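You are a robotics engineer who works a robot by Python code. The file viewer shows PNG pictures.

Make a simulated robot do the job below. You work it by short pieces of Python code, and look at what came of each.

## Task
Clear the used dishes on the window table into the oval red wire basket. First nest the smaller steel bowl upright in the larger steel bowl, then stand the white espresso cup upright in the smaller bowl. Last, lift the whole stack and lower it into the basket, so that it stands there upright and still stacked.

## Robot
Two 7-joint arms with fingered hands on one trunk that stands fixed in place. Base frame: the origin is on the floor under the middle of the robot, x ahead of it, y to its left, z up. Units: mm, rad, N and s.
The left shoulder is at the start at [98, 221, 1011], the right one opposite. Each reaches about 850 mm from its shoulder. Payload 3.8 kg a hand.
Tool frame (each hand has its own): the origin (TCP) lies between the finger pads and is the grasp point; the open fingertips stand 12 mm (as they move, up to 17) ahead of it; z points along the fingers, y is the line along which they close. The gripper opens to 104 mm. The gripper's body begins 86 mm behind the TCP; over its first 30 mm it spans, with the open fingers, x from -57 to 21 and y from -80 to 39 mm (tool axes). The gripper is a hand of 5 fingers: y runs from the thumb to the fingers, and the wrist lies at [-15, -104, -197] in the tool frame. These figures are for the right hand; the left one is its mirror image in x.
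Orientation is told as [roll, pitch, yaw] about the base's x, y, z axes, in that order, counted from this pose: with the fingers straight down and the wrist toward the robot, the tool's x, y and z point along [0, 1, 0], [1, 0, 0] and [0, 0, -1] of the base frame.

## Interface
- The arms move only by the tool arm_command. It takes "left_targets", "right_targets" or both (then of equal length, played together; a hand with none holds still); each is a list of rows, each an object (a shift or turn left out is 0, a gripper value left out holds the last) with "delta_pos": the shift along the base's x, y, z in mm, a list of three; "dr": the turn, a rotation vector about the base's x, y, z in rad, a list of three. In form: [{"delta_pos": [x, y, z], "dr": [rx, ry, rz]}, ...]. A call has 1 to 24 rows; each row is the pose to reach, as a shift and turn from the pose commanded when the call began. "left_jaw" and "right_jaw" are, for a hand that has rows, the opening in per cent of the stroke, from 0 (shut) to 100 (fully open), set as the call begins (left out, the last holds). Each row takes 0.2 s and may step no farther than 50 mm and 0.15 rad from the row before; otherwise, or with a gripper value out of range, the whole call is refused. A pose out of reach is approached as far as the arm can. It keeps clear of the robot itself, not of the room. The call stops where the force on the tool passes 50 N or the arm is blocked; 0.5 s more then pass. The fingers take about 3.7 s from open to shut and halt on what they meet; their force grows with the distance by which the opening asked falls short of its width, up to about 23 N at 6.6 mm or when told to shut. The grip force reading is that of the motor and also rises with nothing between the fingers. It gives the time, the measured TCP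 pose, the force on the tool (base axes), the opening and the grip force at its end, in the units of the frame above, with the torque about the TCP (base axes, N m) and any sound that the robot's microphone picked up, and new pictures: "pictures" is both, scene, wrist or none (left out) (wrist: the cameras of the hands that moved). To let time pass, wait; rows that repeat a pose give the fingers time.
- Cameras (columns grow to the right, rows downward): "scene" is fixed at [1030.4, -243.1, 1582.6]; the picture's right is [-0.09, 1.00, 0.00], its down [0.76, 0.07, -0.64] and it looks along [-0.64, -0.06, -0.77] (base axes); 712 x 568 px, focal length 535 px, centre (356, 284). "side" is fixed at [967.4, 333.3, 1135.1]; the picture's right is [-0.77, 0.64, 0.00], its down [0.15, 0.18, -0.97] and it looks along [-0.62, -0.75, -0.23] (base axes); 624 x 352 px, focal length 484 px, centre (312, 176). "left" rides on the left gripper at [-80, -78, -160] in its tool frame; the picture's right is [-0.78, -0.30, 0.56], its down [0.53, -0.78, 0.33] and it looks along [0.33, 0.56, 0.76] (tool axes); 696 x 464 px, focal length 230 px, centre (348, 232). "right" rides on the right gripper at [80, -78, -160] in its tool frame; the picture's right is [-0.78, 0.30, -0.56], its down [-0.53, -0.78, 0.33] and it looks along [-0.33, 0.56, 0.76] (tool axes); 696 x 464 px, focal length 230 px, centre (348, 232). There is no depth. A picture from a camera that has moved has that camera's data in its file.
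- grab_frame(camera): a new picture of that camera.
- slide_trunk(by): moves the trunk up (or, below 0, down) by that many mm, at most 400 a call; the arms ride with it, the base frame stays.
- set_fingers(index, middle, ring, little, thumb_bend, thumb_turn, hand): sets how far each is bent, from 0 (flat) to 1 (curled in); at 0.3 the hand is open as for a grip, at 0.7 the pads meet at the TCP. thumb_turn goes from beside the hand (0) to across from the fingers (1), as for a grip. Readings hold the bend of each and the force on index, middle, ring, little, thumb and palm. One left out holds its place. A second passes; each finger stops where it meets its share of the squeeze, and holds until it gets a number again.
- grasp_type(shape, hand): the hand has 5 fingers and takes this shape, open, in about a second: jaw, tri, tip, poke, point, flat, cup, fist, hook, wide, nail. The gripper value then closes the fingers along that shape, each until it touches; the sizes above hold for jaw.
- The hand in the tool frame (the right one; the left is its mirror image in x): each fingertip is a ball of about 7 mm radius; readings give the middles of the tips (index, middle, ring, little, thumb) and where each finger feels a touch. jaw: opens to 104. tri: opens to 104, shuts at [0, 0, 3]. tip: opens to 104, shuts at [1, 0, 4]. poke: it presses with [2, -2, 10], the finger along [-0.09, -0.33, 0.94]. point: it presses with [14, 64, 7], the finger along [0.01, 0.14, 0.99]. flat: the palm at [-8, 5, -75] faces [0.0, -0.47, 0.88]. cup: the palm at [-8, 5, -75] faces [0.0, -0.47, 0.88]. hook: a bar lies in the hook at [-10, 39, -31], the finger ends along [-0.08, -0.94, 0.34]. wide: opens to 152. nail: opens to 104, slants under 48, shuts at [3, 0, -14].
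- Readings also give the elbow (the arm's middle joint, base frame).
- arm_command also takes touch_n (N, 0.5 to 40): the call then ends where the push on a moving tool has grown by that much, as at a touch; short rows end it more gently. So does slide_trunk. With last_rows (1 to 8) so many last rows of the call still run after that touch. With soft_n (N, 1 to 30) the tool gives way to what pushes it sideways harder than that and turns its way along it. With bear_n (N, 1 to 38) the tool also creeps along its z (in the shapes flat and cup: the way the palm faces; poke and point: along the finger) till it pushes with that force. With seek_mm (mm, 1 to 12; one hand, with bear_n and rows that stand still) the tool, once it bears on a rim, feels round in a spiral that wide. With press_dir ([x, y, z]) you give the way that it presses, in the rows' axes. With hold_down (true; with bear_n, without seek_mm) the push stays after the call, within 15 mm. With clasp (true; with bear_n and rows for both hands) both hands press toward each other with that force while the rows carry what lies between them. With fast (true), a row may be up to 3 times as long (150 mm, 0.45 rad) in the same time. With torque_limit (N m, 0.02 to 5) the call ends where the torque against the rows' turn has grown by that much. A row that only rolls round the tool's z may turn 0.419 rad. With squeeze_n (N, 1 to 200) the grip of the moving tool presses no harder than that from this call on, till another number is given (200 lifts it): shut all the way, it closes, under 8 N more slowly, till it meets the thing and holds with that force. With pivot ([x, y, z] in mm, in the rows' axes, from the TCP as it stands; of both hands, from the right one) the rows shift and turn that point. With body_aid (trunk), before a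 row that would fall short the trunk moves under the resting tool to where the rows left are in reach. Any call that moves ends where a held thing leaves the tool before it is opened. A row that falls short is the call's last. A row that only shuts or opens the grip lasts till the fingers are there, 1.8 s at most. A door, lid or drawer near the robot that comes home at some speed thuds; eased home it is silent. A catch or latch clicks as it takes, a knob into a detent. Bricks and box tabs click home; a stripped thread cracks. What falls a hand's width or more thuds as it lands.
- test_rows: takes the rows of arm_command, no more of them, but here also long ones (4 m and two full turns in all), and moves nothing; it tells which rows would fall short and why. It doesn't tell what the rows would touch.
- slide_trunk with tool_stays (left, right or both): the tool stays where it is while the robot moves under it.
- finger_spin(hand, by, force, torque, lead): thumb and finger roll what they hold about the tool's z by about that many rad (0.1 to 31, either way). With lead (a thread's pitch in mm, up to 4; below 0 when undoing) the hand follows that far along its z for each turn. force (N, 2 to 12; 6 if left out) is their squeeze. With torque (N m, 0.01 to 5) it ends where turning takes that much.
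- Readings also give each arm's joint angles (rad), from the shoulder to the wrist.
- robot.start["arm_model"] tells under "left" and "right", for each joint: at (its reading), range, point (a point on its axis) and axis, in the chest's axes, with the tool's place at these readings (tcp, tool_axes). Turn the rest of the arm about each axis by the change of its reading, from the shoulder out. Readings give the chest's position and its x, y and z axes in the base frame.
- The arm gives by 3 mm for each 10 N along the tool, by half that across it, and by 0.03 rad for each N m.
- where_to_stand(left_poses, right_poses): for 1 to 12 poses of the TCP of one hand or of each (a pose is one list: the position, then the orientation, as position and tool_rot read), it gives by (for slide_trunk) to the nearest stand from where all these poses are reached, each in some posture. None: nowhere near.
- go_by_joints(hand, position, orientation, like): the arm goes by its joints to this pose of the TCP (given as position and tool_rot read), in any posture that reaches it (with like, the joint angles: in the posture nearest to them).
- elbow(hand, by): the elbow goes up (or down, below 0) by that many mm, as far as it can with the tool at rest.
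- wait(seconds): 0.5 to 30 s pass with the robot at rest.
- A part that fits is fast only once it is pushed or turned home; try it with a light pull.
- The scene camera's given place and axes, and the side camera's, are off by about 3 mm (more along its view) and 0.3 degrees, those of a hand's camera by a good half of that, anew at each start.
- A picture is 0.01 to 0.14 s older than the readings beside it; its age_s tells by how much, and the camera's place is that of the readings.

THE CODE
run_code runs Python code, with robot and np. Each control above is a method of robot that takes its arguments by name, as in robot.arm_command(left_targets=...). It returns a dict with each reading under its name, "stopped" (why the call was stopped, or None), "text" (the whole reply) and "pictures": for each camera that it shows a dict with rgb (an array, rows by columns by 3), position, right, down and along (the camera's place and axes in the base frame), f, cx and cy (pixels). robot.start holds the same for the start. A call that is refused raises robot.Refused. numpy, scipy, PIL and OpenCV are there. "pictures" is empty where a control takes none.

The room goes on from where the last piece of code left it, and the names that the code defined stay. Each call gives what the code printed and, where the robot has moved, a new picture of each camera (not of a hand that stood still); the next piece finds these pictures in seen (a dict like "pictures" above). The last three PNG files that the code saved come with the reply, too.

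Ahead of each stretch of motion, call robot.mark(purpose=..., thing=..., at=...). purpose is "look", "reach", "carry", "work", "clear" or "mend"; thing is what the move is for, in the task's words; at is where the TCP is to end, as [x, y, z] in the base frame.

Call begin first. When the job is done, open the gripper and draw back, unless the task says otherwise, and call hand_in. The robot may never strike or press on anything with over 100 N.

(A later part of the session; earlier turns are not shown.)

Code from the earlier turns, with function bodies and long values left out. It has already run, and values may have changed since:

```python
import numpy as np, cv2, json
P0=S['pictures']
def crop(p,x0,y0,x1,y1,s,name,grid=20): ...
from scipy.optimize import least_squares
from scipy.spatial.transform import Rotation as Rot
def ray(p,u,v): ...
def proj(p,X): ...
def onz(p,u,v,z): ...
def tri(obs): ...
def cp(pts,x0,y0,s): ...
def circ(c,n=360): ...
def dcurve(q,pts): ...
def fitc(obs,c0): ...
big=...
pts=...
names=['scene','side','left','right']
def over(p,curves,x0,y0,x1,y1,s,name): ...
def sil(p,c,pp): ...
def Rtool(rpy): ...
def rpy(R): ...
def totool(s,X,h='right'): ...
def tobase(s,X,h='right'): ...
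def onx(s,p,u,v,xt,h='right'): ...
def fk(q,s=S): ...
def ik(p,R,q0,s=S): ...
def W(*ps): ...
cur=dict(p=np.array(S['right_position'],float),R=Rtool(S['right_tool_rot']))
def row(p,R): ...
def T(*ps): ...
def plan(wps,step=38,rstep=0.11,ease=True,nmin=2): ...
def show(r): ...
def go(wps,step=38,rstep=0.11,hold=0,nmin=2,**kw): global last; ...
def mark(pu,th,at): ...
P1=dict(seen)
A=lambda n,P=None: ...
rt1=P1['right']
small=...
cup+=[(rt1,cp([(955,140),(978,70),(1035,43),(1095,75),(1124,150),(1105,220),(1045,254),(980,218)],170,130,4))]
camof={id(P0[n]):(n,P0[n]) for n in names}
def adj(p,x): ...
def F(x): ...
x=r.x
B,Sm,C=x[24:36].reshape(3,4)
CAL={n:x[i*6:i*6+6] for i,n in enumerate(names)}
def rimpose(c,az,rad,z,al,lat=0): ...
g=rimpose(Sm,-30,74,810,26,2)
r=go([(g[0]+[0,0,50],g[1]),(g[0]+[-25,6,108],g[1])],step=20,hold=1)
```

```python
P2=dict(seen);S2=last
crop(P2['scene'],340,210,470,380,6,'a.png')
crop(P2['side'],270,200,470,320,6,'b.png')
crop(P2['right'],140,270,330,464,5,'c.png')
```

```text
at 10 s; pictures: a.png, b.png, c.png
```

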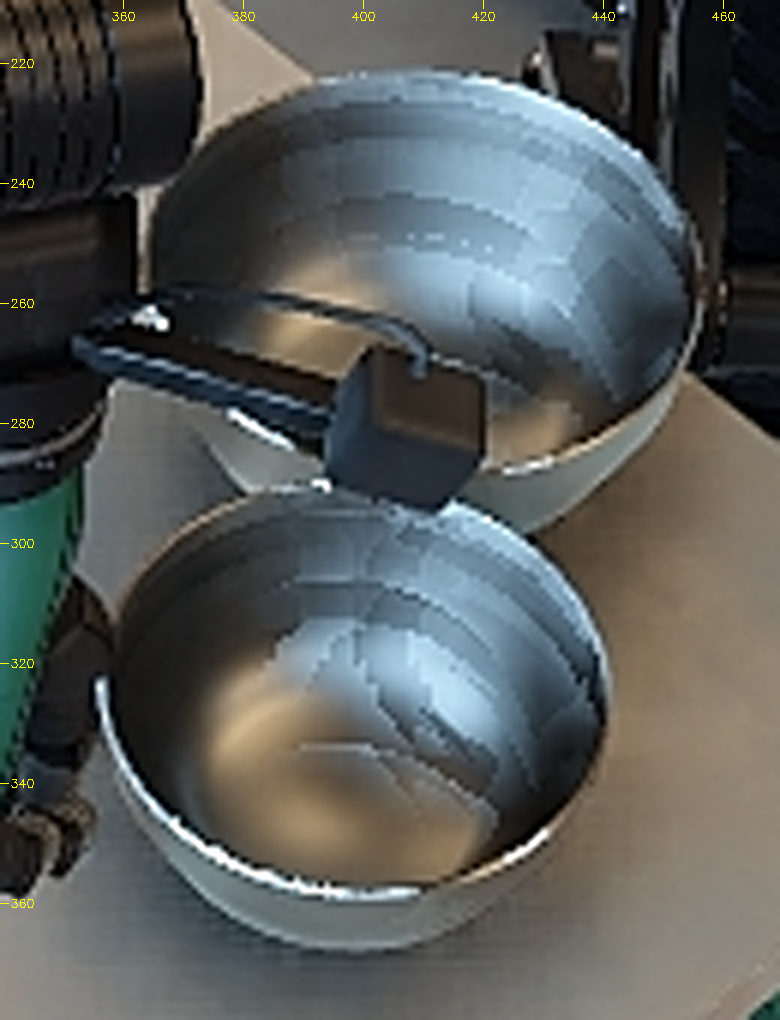

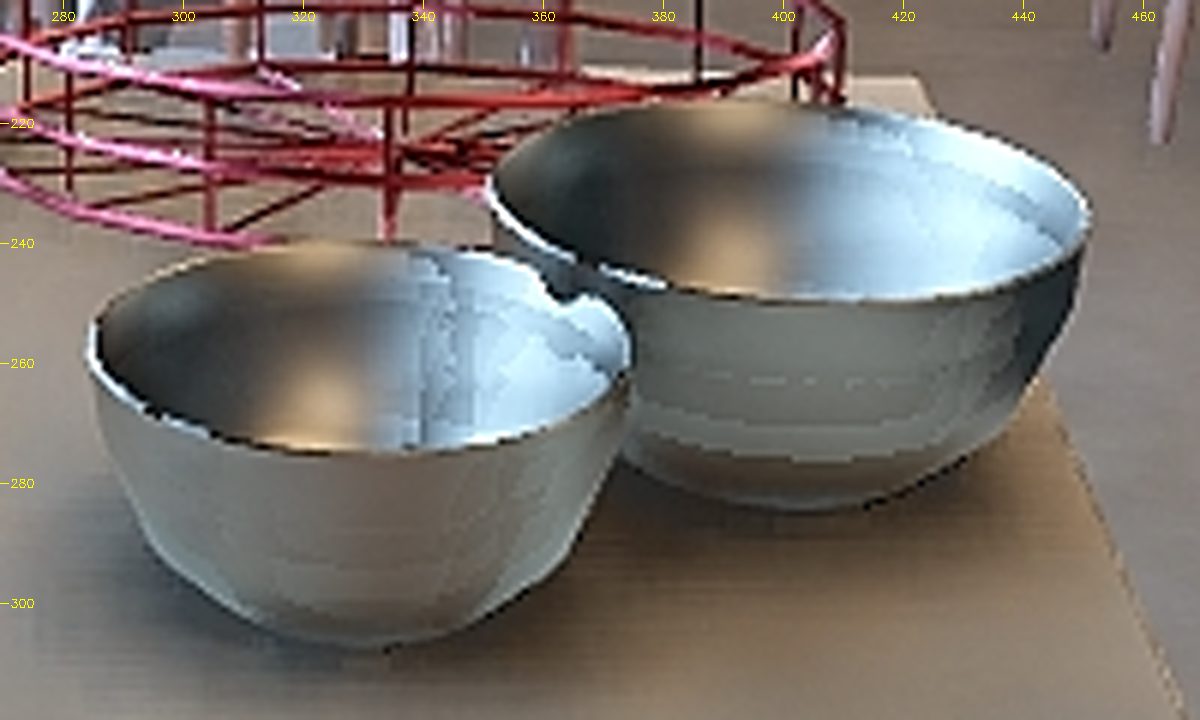

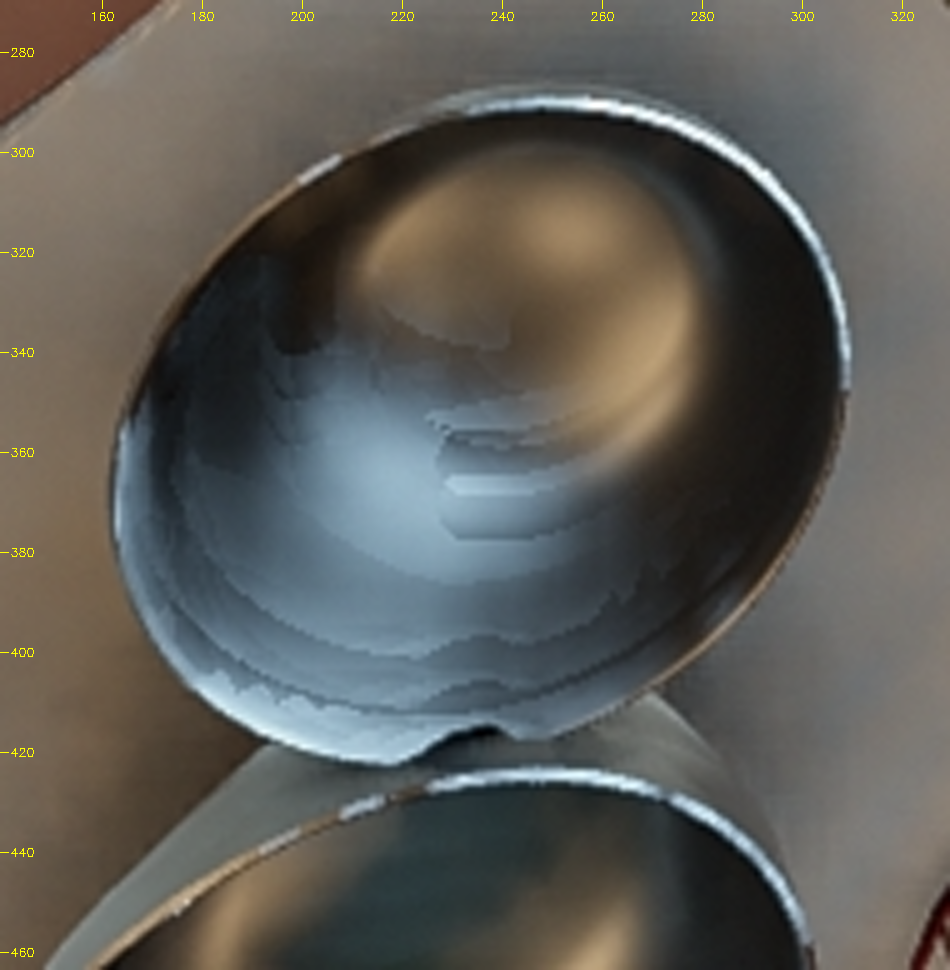

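```python
a_sc,a_sd,a_rt=A('scene',P2),A('side',P2),A('right',P2)
big2=[(a_sc,cp([(148,240),(200,145),(300,88),(420,70),(550,95),(650,160),(706,280),(670,395),(550,467)],340,210,6)),
 (a_sd,cp([(486,185),(560,125),(740,97),(900,112),(1030,160),(1091,215),(1020,283),(830,304),(650,285),(540,245)],270,200,6)),
 (a_rt,cp([(90,963),(200,885),(350,808),(540,766),(680,792),(770,855),(812,940)],140,270,5))]
small2=[(a_sc,cp([(95,690),(130,585),(210,515),(310,483),(500,520),(575,590),(611,700),(565,820),(420,895),(300,893),(190,845),(120,770)],340,210,6)),
 (a_sd,cp([(86,350),(140,282),(300,241),(480,252),(631,350),(580,415),(370,456),(200,437),(115,395)],270,200,6)),
 (a_rt,cp([(109,500),(140,365),(220,243),(330,157),(540,94),(690,122),(800,210),(851,360),(810,520),(700,655),(590,720),(290,752),(190,690),(125,590)],140,270,5))]
B2,r=fitc(big2,B);print(B2,r)
Sm2,r=fitc(small2,[475,-220,820,75]);print(Sm2,r)
d=onz(a_rt,140+470/5,270+730/5,820);print('dent',d,np.degrees(np.arctan2(*(d-Sm2[:3])[1::-1])),np.degrees(np.arctan2(*(B2-Sm2)[1::-1])),np.linalg.norm((B2-Sm2)[:2]))
for nm,c,pp in [('big',B2,cp([(620,455),(660,482),(710,500),(760,509),(810,511),(860,506),(910,490),(960,462),(1000,435),(1022,410),(1045,365),(1072,315),(1085,265)],270,200,6)),
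  ('small',Sm2,cp([(92,400),(105,450),(125,497),(145,537),(175,572),(220,605),(270,633),(320,645),(370,648),(420,641),(470,623),(520,592),(560,560),(585,515),(610,455),(625,410)],270,200,6))]:
    print(nm,np.array(list(sil(a_sd,c,pp))).min(0).round(1))
```

```text
[ 312.196 -208.117  829.884   89.757] [-0.7 -0.6 -0.5 -0.   0.4  0.4  0.3  1.3  0.8  0.5 -0.4  0.3  0.4 -0.7 -0.1  0.1 -0.2  0.3  0.2 -0.1 -1.1 -0.8  0.   0.1  0.7  0.3]
[ 471.004 -222.962  819.938   75.043] [ 0.2 -0.9 -0.8 -0.4  0.3 -0.1 -0.2  0.3  0.2  0.3  0.1  0.2  0.2 -0.2  0.  -0.  -0.8 -0.3 -0.1  0.6  0.4 -0.2 -0.7 -0.3 -0.2  0.2  0.  -0.3  0.2
  0.1  0.2 -0.5  1.3  0.5 -0. ]
dent [ 403.002 -215.921  820.   ] 174.08868123191561 174.6596176382383 159.5007633792401
big [95.4 91.3 89.  88.7 89.3 86.7 86.  84.  80.8 79.3 78.6 75.3 72.2 67.4 62.1 56.5 50.6]
small [81.6 77.1 74.1 72.7 72.4 69.9 68.9 68.7 65.2 63.1 61.7 57.9 52.5 48.  41.4]
at 10 s; pictures: none, as the robot has not moved
```

```python
TH=np.array([[0,-7,3],[0,-20,-13],[0,-32,-48],[0,-22,-92.]])
IX=np.array([[7,6,4],[8,18,-8],[10,30,-30],[13,24,-78.]])
MD=np.array([[-11,6,4],[-11,19,-6],[-10,38,-30],[-10,26,-78.]])
RG=np.array([[-27,4,0],[-28,17,-9],[-29,36,-33],[-31,23,-81.]])
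over(a_sd,[tobase(S2,k) for k in (TH,IX,MD,RG)],175,90,285,225,8,'a.png')
over(a_rt,[tobase(S2,k) for k in (TH,IX,MD,RG)],310,180,450,330,7,'b.png')
dS=np.array([0,10,20,30,40,50,55,60,65,70,72.]);rS=np.array([75,73.8,72,68.7,64.8,60.5,57,52.5,47.5,41,37])
dB=np.array([0,10,20,30,40,50,55,60,65,70,75,80,82.]);rB=np.array([89.7,88.8,87.3,85,81,77.5,75,72,67.4,62,56.5,50,46])
def prof(d,r):
    dd=np.linspace(0,d[-1],60);rr=np.interp(dd,d,r)
    return np.r_[np.c_[rr,-dd],np.c_[np.linspace(r[-1],-r[-1],20)[1:-1],np.full(18,-d[-1])],np.c_[-rr,-dd][::-1]]
pS,pB=prof(dS,rS),prof(dB,rB)
def r2(a): a=np.radians(a);return np.array([[np.cos(a),-np.sin(a)],[np.sin(a),np.cos(a)]])
def t2(K,tcp,al): return (np.c_[K[:,1],-K[:,2]]@r2(-al).T)+tcp
def dens(K): return np.concatenate([np.linspace(K[i],K[i+1],8) for i in range(len(K)-1)])
def clearB(Q): return np.abs(dcurve(pB,Q))
for dep in (22,28,35):
  al=40
  mid=np.array([np.interp(dep+2,dS,rS)-1.8,-dep-2]);tcp=mid-t2(np.array([[0,-0.7,3]]),0,al)[0]
  print('depth',dep,'tcp',tcp)
  for th in (0,10,15,20,25,30):
    best=None
    for cx in np.arange(-20,6,1.5):
        for cz in np.arange(60,-10,-1.):
            Q=pS[::3]@r2(th).T+[cx,cz];Q=Q[Q[:,1]<0]
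            ok=len(Q)==0 or ((np.abs(Q[:,0])<np.interp(-Q[:,1],dB,rB)).all() and clearB(Q).min()>3.5)
            for K in (IX,MD,RG):
                D=dens(K[:3]);f=t2(D,tcp,al)@r2(th).T+[cx,cz];f[:,0]=np.hypot(f[:,0],D[:,0]+2)
                ok=ok and np.linalg.norm(f-[88,-1.7],axis=1).min()>10
            if not ok:break
        if best is None or cz+1<best[1]:best=(cx,cz+1)
    Q=pS@r2(th).T+best
    print('  tilt',th,'centre',best,'lowest over floor',(Q[:,1].min()+78.5).round(1),'CoM drop',((r2(th)@[0,-42]+best)[1]-(-6.5-42)).round(1))
```

```text
depth 22 tcp [ 71.345 -22.152]
  tilt 0 centre (np.float64(-18.5), np.float64(35.0)) lowest over floor 41.5 CoM drop 41.5
  tilt 10 centre (np.float64(-14.0), np.float64(20.0)) lowest over floor 21.2 CoM drop 27.1
  tilt 15 centre (np.float64(-12.5), np.float64(13.0)) lowest over floor 12.4 CoM drop 20.9
  tilt 20 centre (np.float64(-12.5), np.float64(4.0)) lowest over floor 2.2 CoM drop 13.0
  tilt 25 centre (np.float64(-14.0), np.float64(3.0)) lowest over floor 0.6 CoM drop 13.4
  tilt 30 centre (np.float64(-14.0), np.float64(3.0)) lowest over floor 0.5 CoM drop 15.1
depth 28 tcp [ 69.365 -28.152]
  tilt 0 centre (np.float64(-20.0), np.float64(41.0)) lowest over floor 47.5 CoM drop 47.5
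  tilt 10 centre (np.float64(-15.5), np.float64(25.0)) lowest over floor 26.2 CoM drop 32.1
  tilt 15 centre (np.float64(-14.0), np.float64(18.0)) lowest over floor 17.4 CoM drop 25.9
  tilt 20 centre (np.float64(-14.0), np.float64(10.0)) lowest over floor 8.2 CoM drop 19.0
  tilt 25 centre (np.float64(-14.0), np.float64(3.0)) lowest over floor 0.6 CoM drop 13.4
  tilt 30 centre (np.float64(-14.0), np.float64(3.0)) lowest over floor 0.5 CoM drop 15.1
depth 35 tcp [ 66.635 -35.152]
  tilt 0 centre (np.float64(-20.0), np.float64(47.0)) lowest over floor 53.5 CoM drop 53.5
  tilt 10 centre (np.float64(-18.5), np.float64(31.0)) lowest over floor 32.2 CoM drop 38.1
  tilt 15 centre (np.float64(-15.5), np.float64(24.0)) lowest over floor 23.4 CoM drop 31.9
  tilt 20 centre (np.float64(-15.5), np.float64(16.0)) lowest over floor 14.2 CoM drop 25.0
  tilt 25 centre (np.float64(-15.5), np.float64(8.0)) lowest over floor 5.6 CoM drop 18.4
  tilt 30 centre (np.float64(-14.0), np.float64(3.0)) lowest over floor 0.5 CoM drop 15.1
at 10 s; pictures: a.png, b.png
```

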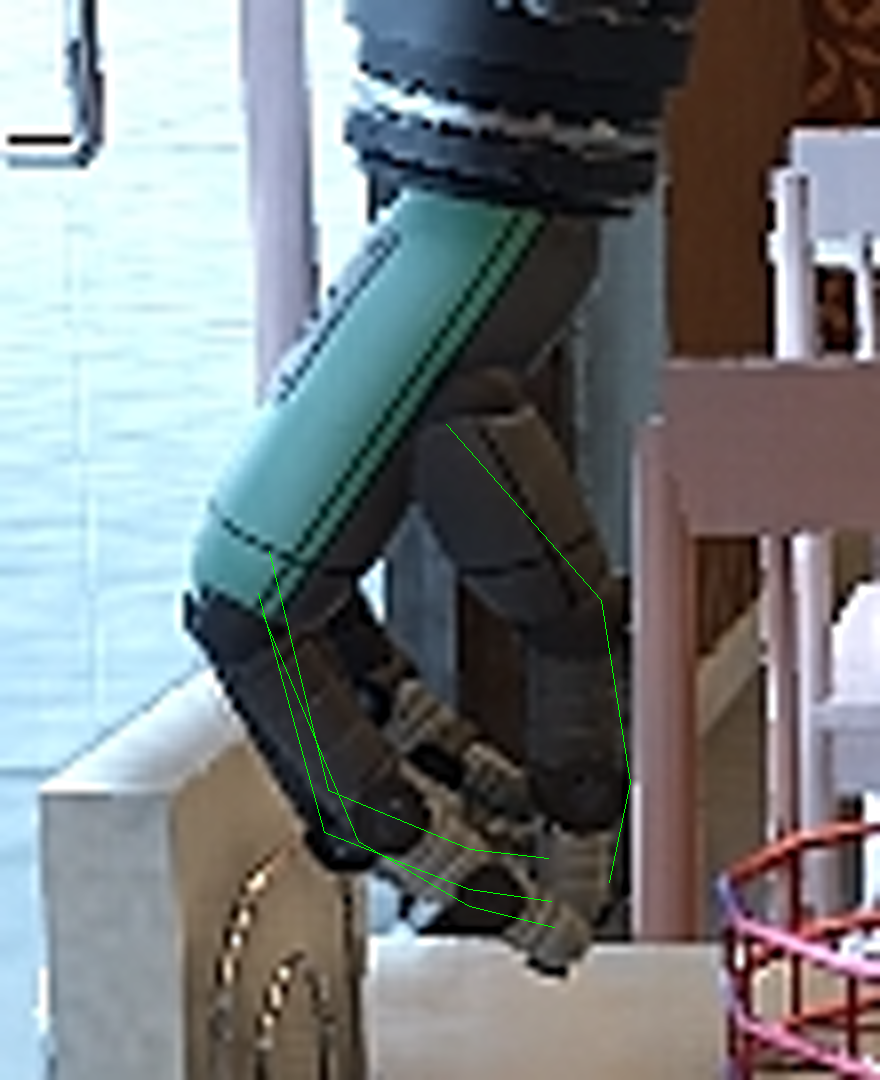

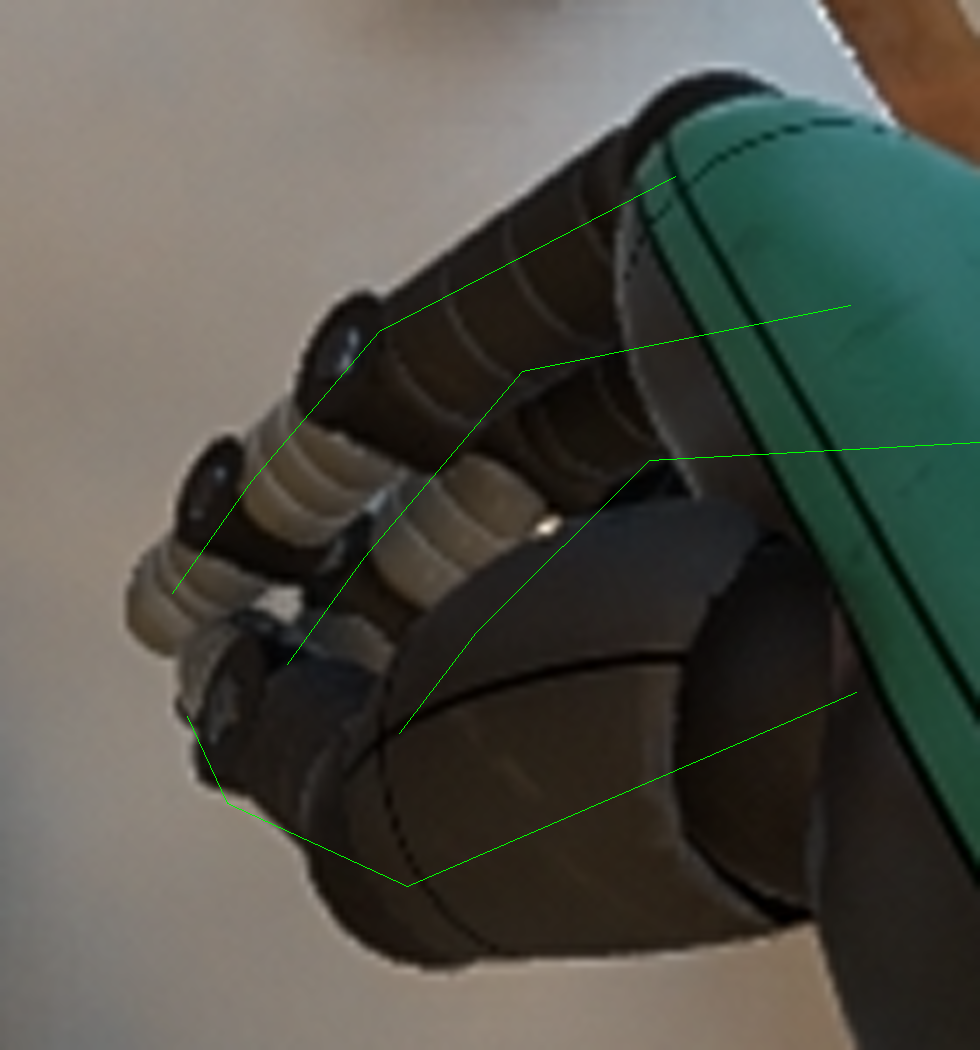

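```python
for nm,(X,Y),xt in [('th tip',(572,880),0),('th IP',(578,790),0),('th MCP',(578,615),0),('ix tip',(555,932),7),('ix DIP',(487,897),8),('ix PIP',(393,825),10),('md PIP',(343,830),-10),('ix MCP',(250,610),13)]:
    print(nm,onx(S2,a_sd,175+X/8,90+Y/8,xt))
print(W(rimpose(B2,-25,62,833,12),rimpose(B2,-25,62,900,25)))
az=-25
g=rimpose(Sm2,az,69,791,35,0)
mark('mend','smaller steel bowl',g[0])
r=go([rimpose(Sm2,az,80,862,34)],step=18,right_jaw=28)
if r and not r['stopped'] and r['right_gripper_width']>22:
    r=go([rimpose(Sm2,az,76,825,35),g],step=16)
```

```text
th tip [ 0.    -0.846 -1.039]
th IP [  0.    -10.381 -16.635]
th MCP [  0.    -26.666 -47.552]
ix tip [7.    6.216 4.793]
ix DIP [ 8.    14.218 -8.041]
ix PIP [ 10.     22.79  -29.791]
md PIP [-10.    34.51 -28.8 ]
ix MCP [ 13.     25.664 -79.749]
by: 100.0
6 rows
t: 11.3
right_position: [541.9, -257.3, 862.7]
right_tool_rot: [0.0, 0.589, -0.438]
right_contact_force: [-0.4, 0.3, 0.1]
right_torque: [0.02, 0.01, 0.03]
right_gripper_width: 27.1
right_finger_force: 0.1
right_shape: jaw
right_bend: [0.58, 0.58, 0.59, 0.59, 0.59, 1.0]
right_finger forces: [0.1, 0.0, 0.1, 0.0, 0.0, 0.0]
right_fingertips: [[6.2, 22.9, 4.9], [-11.7, 21.6, 4.0], [-28.0, 22.3, 0.3], [-42.9, 24.2, -11.7], [-0.1, -23.3, 2.8]]
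right_joint angles: [-0.792, 2.176, 1.169, 1.635, 1.778, -1.517, 1.054]
right_elbow: [275.9, -444.8, 1084.1]
right joints allow a turn about the tool's z of: [1.047, -2.269]
trunk travel left (down, up): [-108.0, 349.0]
chest position: [60.1, 0.9, 1025.2]
6 rows
t: 13.0
right_position: [532.7, -251.9, 791.6]
right_tool_rot: [-0.003, 0.61, -0.439]
right_contact_force: [-0.4, 0.2, 0.1]
right_torque: [-0.04, 0.02, 0.0]
right_gripper_width: 27.0
right_finger_force: 0.1
right_shape: jaw
right_bend: [0.58, 0.58, 0.59, 0.59, 0.6, 1.0]
right_finger forces: [0.0, 0.0, 0.1, 0.0, 0.0, 0.1]
right_fingertips: [[6.2, 22.9, 4.9], [-11.7, 21.6, 4.0], [-28.0, 22.3, 0.3], [-42.9, 24.2, -11.7], [-0.1, -23.3, 2.8]]
right_joint angles: [-0.833, 2.176, 1.035, 1.689, 1.756, -1.351, 1.082]
right_elbow: [275.7, -446.4, 1075.6]
right joints allow a turn about the tool's z of: [1.047, -1.92]
trunk travel left (down, up): [-108.0, 349.0]
chest position: [61.0, -0.1, 1022.5]
at 13 s; pictures: scene, right, side
```

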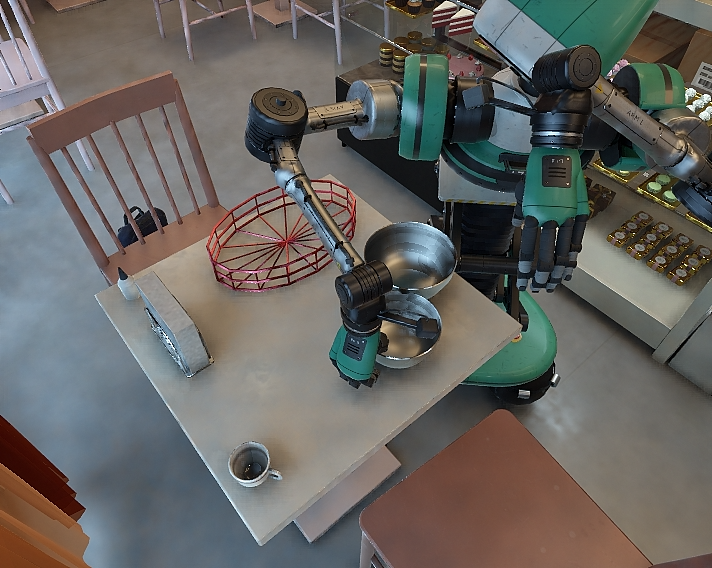

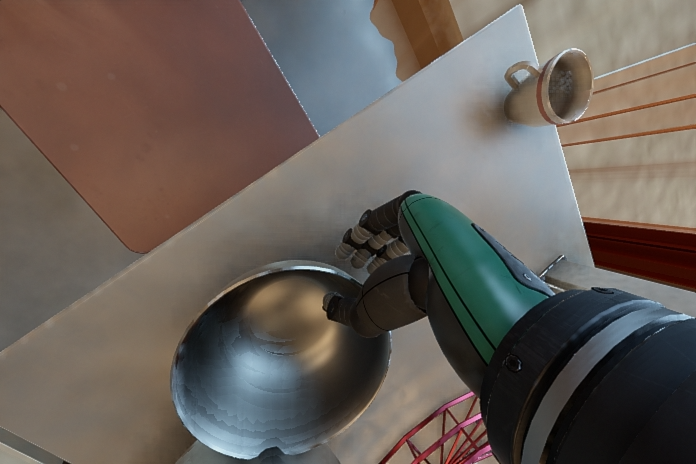

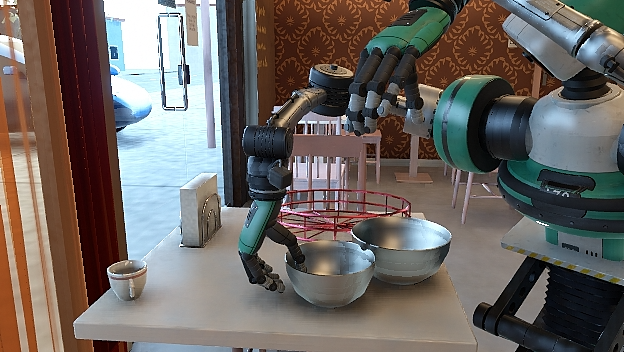

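```python
P3=dict(seen);S3=last
g=rimpose(Sm2,az,72,791,35,0)
r=go([g],nmin=1,right_jaw=0,squeeze_n=14,hold=8)
sdp=robot.grab_frame(camera='side')['pictures']['side'];crop(sdp,230,190,400,320,6,'a.png')
```

```text
10 rows
t: 15.0
right_position: [535.6, -253.6, 790.9]
right_tool_rot: [-0.003, 0.606, -0.438]
right_contact_force: [-0.4, 0.6, -0.9]
right_mean force: [0.02, 0.08, 0.07]
right_torque: [-0.03, -0.11, 0.0]
right_gripper_width: 2.0
right_finger_force: 14.1
right_shape: jaw
right_bend: [0.7, 0.71, 0.72, 0.72, 0.67, 1.0]
right_finger forces: [9.0, 1.8, 1.3, 0.1, 11.5, 0.0]
right_fingertips: [[5.2, 3.8, 3.6], [-11.3, 4.0, 2.2], [-27.9, 1.0, 0.3], [-43.4, 2.1, -13.0], [0.5, -8.5, 1.8]]
right_touch: [[6.3, -0.9, 4.5], [-11.0, -1.1, 2.8], [-24.8, -3.1, -0.3], -, [0.3, -3.8, 0.8]]
right_joint angles: [-0.836, 2.182, 1.035, 1.681, 1.754, -1.349, 1.079]
right_elbow: [275.9, -444.4, 1073.3]
right joints allow a turn about the tool's z of: [1.047, -1.92]
trunk travel left (down, up): [-108.0, 349.0]
chest position: [61.0, -0.3, 1022.5]
at 15 s; pictures: scene, right, side, a.png
```

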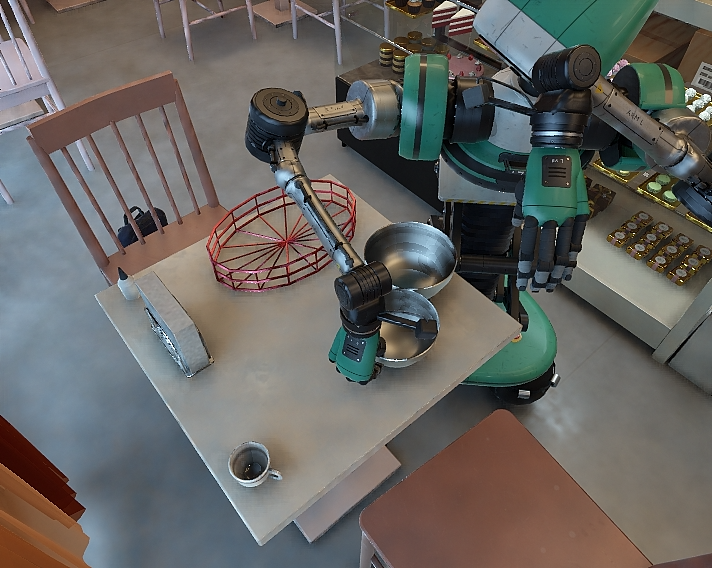

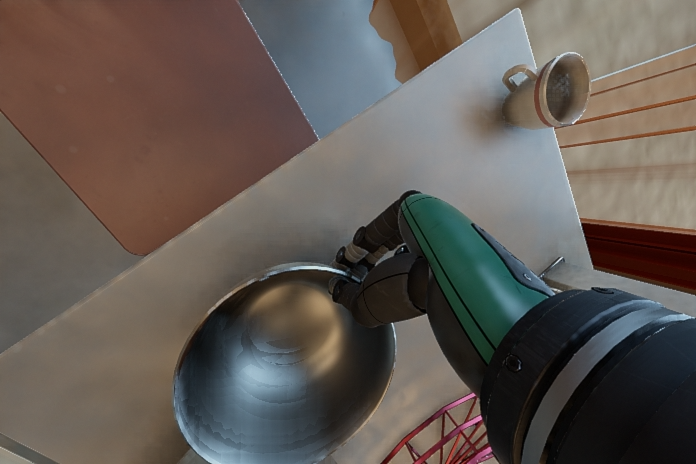

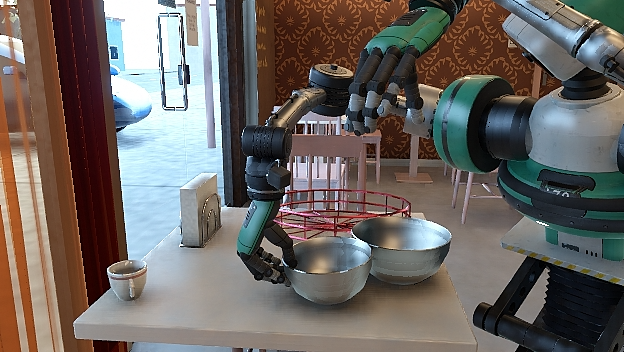

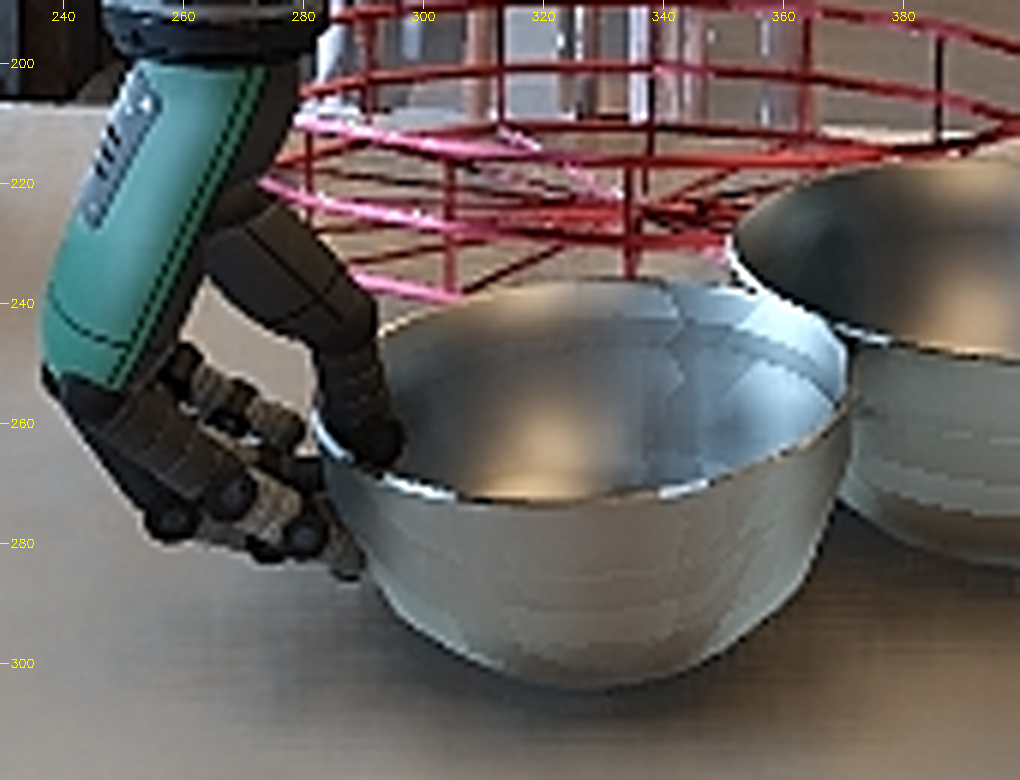

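```python
P4=dict(seen);S4=last
mark('carry','smaller steel bowl',rimpose(B2,az,62,833,13)[0])
r=go([rimpose(Sm2,az,82,806,35,0)],step=6,hold=4)
sdp=robot.grab_frame(camera='side')['pictures']['side'];crop(sdp,230,190,400,320,6,'a.png')
```

```text
9 rows
t: 17.1
right_position: [545.1, -258.6, 807.9]
right_tool_rot: [-0.003, 0.606, -0.438]
right_contact_force: [-0.1, 0.8, -1.4]
right_mean force: [-0.18, -0.05, -1.62]
right_torque: [-0.07, -0.13, 0.02]
right_gripper_width: 2.2
right_finger_force: 14.1
right_shape: jaw
right_bend: [0.7, 0.71, 0.72, 0.72, 0.67, 1.0]
right_finger forces: [9.5, 1.5, 1.1, 0.0, 11.1, 0.0]
right_fingertips: [[4.7, 3.4, 3.9], [-11.3, 4.0, 2.2], [-27.9, 1.0, 0.3], [-43.4, 2.1, -13.0], [-0.4, -9.3, 2.7]]
right_touch: [[3.8, 0.0, 4.6], [-9.7, -1.1, 3.6], [-25.0, -4.8, -0.1], -, [-0.3, -3.5, 0.9]]
right_joint angles: [-0.819, 2.201, 1.047, 1.632, 1.78, -1.379, 1.045]
right_elbow: [278.4, -443.9, 1076.7]
right joints allow a turn about the tool's z of: [1.047, -1.92]
trunk travel left (down, up): [-108.0, 349.0]
chest position: [61.0, -0.3, 1022.5]
at 17 s; pictures: scene, right, side, a.png
```

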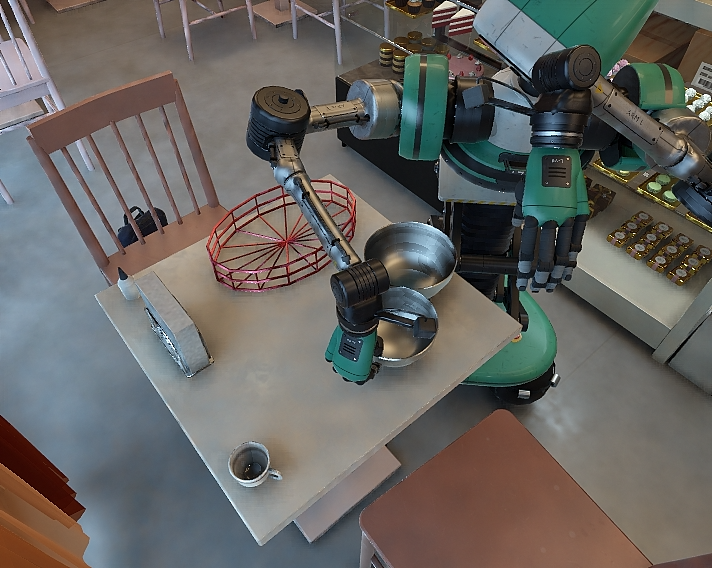

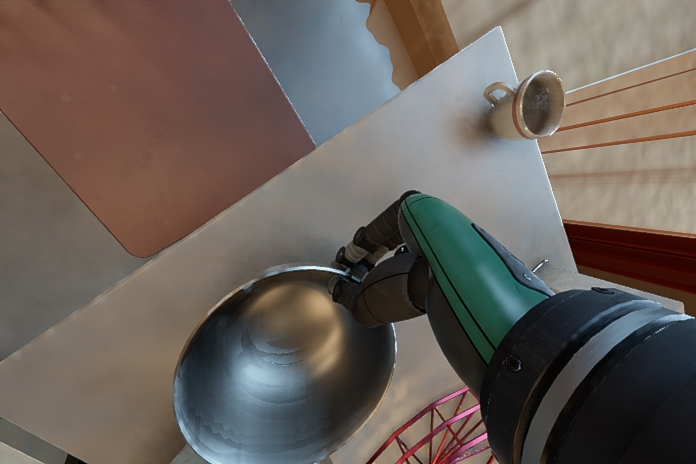

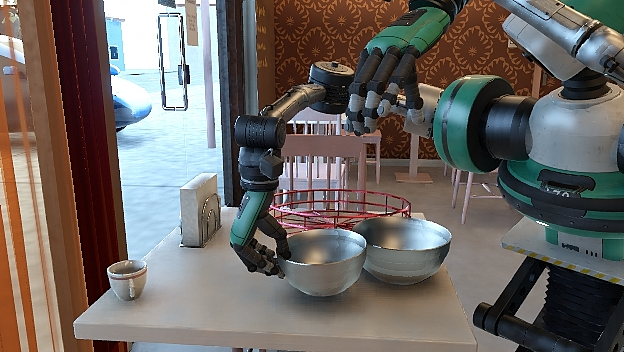

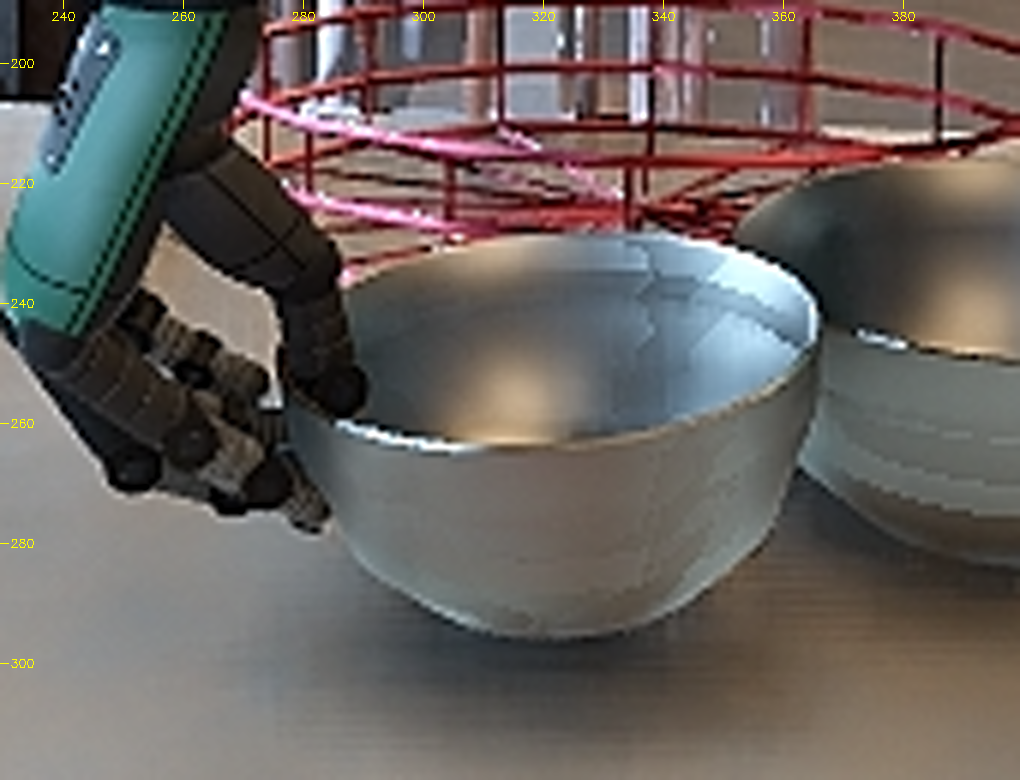

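```python
P5=dict(seen);S5=last
def circ3(c,R,n=180):
    t=np.linspace(0,2*np.pi,n);return np.c_[R*np.cos(t),R*np.sin(t),0*t]@Rot.from_rotvec([c[3],c[4],0]).as_matrix().T+c[:3]
def fit3(obs,c0,R):
    r=least_squares(lambda c:np.concatenate([dcurve(proj(p,circ3(c,R)),q) for p,q in obs]),c0,x_scale=[1,1,1,.01,.01]);return r.x,r.fun.round(1)
obs=[(adj(sdp,CAL['side']),cp([(360,287),(450,250),(600,231),(720,243),(795,277),(821,325),(780,385),(680,428),(500,452),(400,446),(330,425)],230,190,6)),
     (A('right',P5),np.array([(173.5,395),(182,355),(205,315),(240,285),(290,267),(325,268),(396.5,350),(385,395),(360,432),(330,456),(205,461),(182,432)]))]
c5,r=fit3(obs,[484,-229,842,0,0],75);print(c5,r)
n5=Rot.from_rotvec([c5[3],c5[4],0]).apply([0,0,1])
cT=totool(S5,c5[:3]);nT=n5@Rtool(S5['right_tool_rot']);print(cT,nT,np.degrees(np.arctan2(-nT[1],-nT[2])))
over(A('right',P5),[circ3(c5,75)],160,230,420,464,4,'a.png')
over(A('scene',P5),[circ3(c5,75),circ(B2)],320,210,470,390,6,'b.png')
for nm,(X,Y),xt in [('th IP',(340,390),0),('th MCP',(310,270),0),('ix tip',(308,508),5),('ix DIP',(265,480),8),('ix PIP',(190,440),10),('md PIP',(133,465),-10),('md DIP',(235,490),-11)]:
    print(nm,onx(S5,adj(sdp,CAL['side']),230+X/6,190+Y/6,xt))
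for a in (-25,0,25):
    print(a,[W(rimpose(B2,a,62,833,al)) for al in (0,5,10)],W(rimpose(B2,a,62,900,20)))
```

```text
[ 483.317 -230.43   839.807    0.041    0.091] [-1.3 -0.3 -0.2 -0.2 -0.7 -0.8 -0.1 -0.3 -0.6 -0.3 -0.3 -0.3 -0.6  1.   1.3  0.2 -1.6 -0.  -0.1  0.5  0.3  0.5 -0.6]
[ -0.655 -73.982  12.45 ] [-0.001 -0.485 -0.875] 29.003021175418198
th IP [  0.    -20.164 -12.264]
th MCP [  0.    -33.651 -45.272]
ix tip [5.    5.675 7.305]
ix DIP [ 8.     9.415 -8.411]
ix PIP [ 10.     17.624 -31.665]
md PIP [-10.     36.262 -27.043]
md DIP [-11.     19.736  -2.42 ]
-25 ['by: 200.0', 'by: 200.0', 'by: 100.0'] by: 0.0
0 ['by: 200.0', 'by: 200.0', 'by: 100.0'] by: 0.0
25 ['by: 200.0', 'by: 100.0', 'by: 100.0'] by: 0.0
at 17 s; pictures: scene, side, a.png, b.png
```

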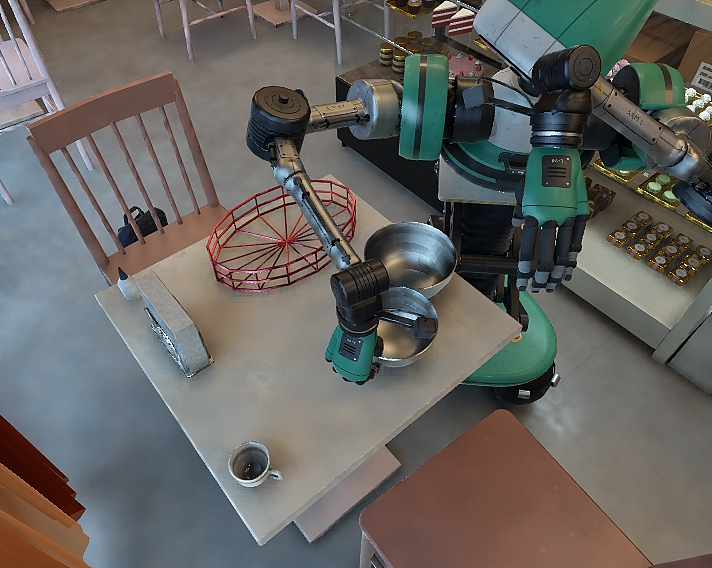

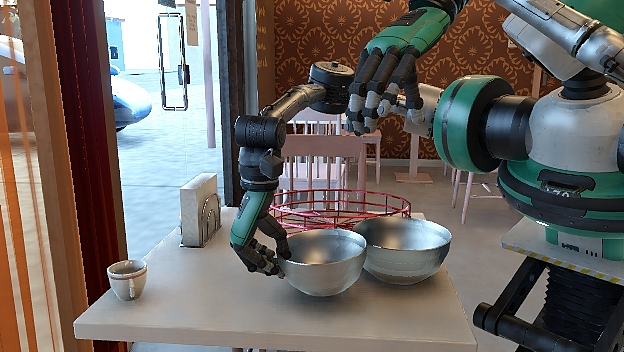

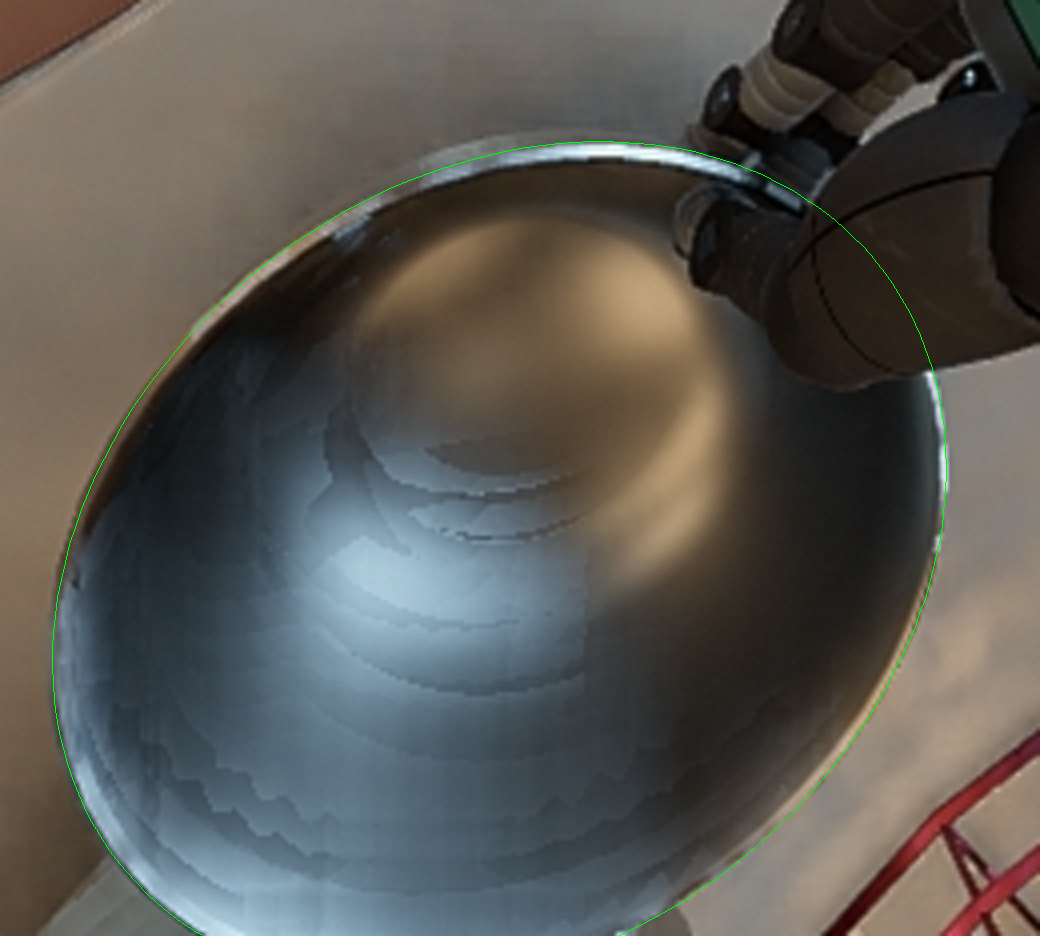

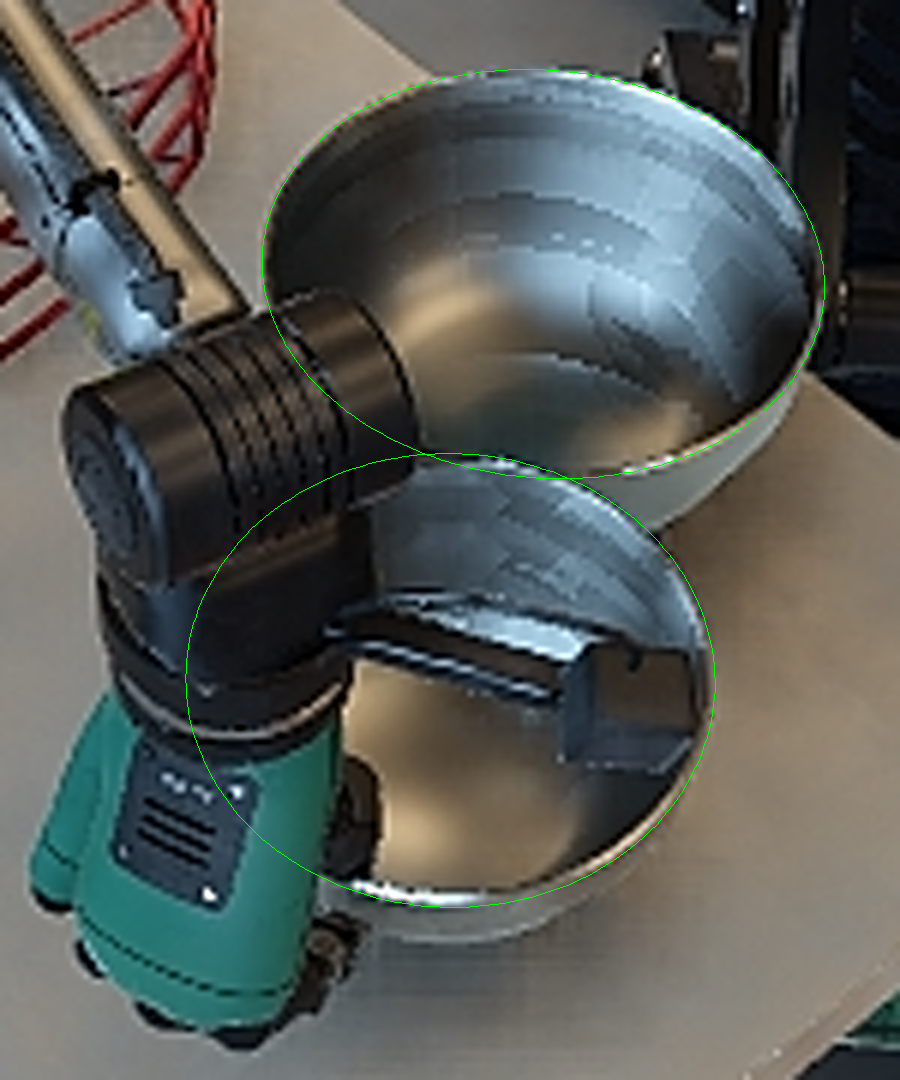

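```python
IX=np.array([[5,4,5],[8,10,-8],[10,19,-31],[13,24,-78.]])
MD=np.array([[-11,4,3],[-11,17,-5],[-10,35,-29],[-10,26,-78.]])
RG=np.array([[-28,1,.3],[-28,14,-8],[-29,33,-32],[-31,23,-81.]])
tcp=-t2(cT[None],0,29)[0];print(tcp)
for th in (10,14,17,20,23,26):
    out=[]
    for cx in np.arange(-18,0,2.):
        for cz in np.arange(40,-10,-.5):
            Q=pS[::3]@r2(th).T+[cx,cz];Q=Q[Q[:,1]<0]
            ok=len(Q)==0 or ((np.abs(Q[:,0])<np.interp(-Q[:,1],dB,rB)).all() and clearB(Q).min()>3.5);why='b'
            if ok:
              why='f'
              for K in (IX,MD,RG):
                D=dens(K[:3]);f=t2(D,tcp,29)@r2(th).T+[cx,cz];f[:,0]=np.hypot(f[:,0],D[:,0])
                ok=ok and np.linalg.norm(f-[88,-1.7],axis=1).min()>10
            if not ok:break
        out.append(f'{cx:.0f}:{cz+.5}{why}')
    print(th,out)
```

```text
[ 70.742 -24.978]
10 ['-18:29.5b', '-16:22.5b', '-14:18.0b', '-12:18.5f', '-10:20.0f', '-8:21.0f', '-6:21.5f', '-4:22.0f', '-2:22.5f']
14 ['-18:27.5b', '-16:24.0b', '-14:17.5b', '-12:12.5f', '-10:14.0f', '-8:15.0f', '-6:15.5f', '-4:16.0f', '-2:16.5f']
17 ['-18:28.0b', '-16:24.5b', '-14:11.0b', '-12:8.0f', '-10:9.5f', '-8:10.0f', '-6:11.0f', '-4:11.5f', '-2:12.0f']
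20 ['-18:28.0b', '-16:19.0b', '-14:6.5b', '-12:3.0f', '-10:4.5f', '-8:5.0f', '-6:6.0f', '-4:7.0f', '-2:7.5f']
23 ['-18:27.5b', '-16:12.0b', '-14:3.5b', '-12:2.5b', '-10:2.5b', '-8:2.5b', '-6:2.5b', '-4:2.5b', '-2:3.0f']
26 ['-18:17.5b', '-16:8.0b', '-14:2.5b', '-12:2.5b', '-10:2.5b', '-8:2.5b', '-6:2.5b', '-4:2.5b', '-2:2.5b']
at 17 s; pictures: none, as the robot has not moved
```

```python
def sync(r):
    global last
    last=r;cur['p']=np.array(r['right_position'],float);cur['R']=Rtool(r['right_tool_rot'])
def nestpose(az,th,cx,cz):
    q=r2(th)@tcp+[cx,cz];return rimpose(B2,az,q[0],B2[2]+q[1],29-th,0.7)
azn=-10
mark('carry','smaller steel bowl',nestpose(azn,21.5,-11,3)[0])
r=robot.slide_trunk(by=130);show(r);sync(r)
print(T(nestpose(azn,12,0,100),nestpose(azn,21.5,-9,25),nestpose(azn,21.5,-11,0)))
if r['right_finger forces'][4]>8 and 'every' in T(nestpose(azn,12,0,100),nestpose(azn,21.5,-9,25),nestpose(azn,21.5,-11,0)):
    r=go([nestpose(azn,10,8,105),nestpose(azn,21.5,-9,22)],step=20,rstep=.06)
```

```text
t: 19.3
right_position: [544.7, -258.4, 935.1]
right_tool_rot: [-0.005, 0.606, -0.438]
right_contact_force: [0.5, -1.0, -1.4]
right_torque: [-0.09, -0.08, -0.01]
right_gripper_width: 2.3
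right_finger_force: 14.3
right_shape: jaw
right_bend: [0.7, 0.71, 0.72, 0.72, 0.66, 1.0]
right_finger forces: [10.1, 1.3, 1.2, 0.1, 10.9, 0.1]
right_fingertips: [[2.3, 2.5, 4.1], [-11.3, 4.0, 2.2], [-27.5, -0.3, -0.1], [-43.4, 2.1, -13.0], [-0.9, -9.6, 1.7]]
right_touch: [[2.3, -1.1, 3.0], [-8.8, -1.4, 3.9], [-25.5, -4.0, -0.5], -, [-1.1, -5.4, 0.9]]
right_joint angles: [-0.939, 2.459, 0.756, 1.365, 2.042, -1.199, 0.88]
right_elbow: [268.3, -389.0, 1256.7]
trunk travel left (down, up): [-238.0, 219.0]
chest position: [8.9, -0.8, 1165.3]
every row is in reach
right fingertips at the last pose, as now bent (base frame): [[378.0, -216.0, 830.0], [377.0, -229.0, 832.0], [370.0, -245.0, 834.0], [371.0, -261.0, 847.0], [365.0, -217.0, 834.0]]
14 rows
t: 22.5
right_position: [377.5, -219.4, 856.0]
right_tool_rot: [-0.001, 0.141, -0.173]
right_contact_force: [-0.6, -0.6, -2.3]
right_torque: [-0.01, -0.1, -0.02]
right_gripper_width: 1.6
right_finger_force: 14.0
right_shape: jaw
right_bend: [0.7, 0.71, 0.71, 0.72, 0.67, 1.0]
right_finger forces: [9.2, 1.1, 1.2, 0.0, 10.9, 0.0]
right_fingertips: [[2.3, 2.5, 4.1], [-11.3, 4.0, 2.2], [-27.3, 1.0, -0.3], [-43.4, 2.1, -13.0], [-0.9, -9.6, 1.7]]
right_touch: [[2.2, -1.1, 3.3], [-9.8, -0.9, 3.2], [-25.2, -3.6, 0.4], -, [-1.5, -5.8, 0.1]]
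right_joint angles: [-0.684, 2.103, 0.403, 2.443, 0.833, -0.991, 1.74]
right_elbow: [178.4, -466.3, 1248.3]
right joints allow a turn about the tool's z of: [1.571, -0.698]
trunk travel left (down, up): [-238.0, 219.0]
chest position: [6.7, -0.1, 1164.5]
at 23 s; pictures: scene, right, left, side
```

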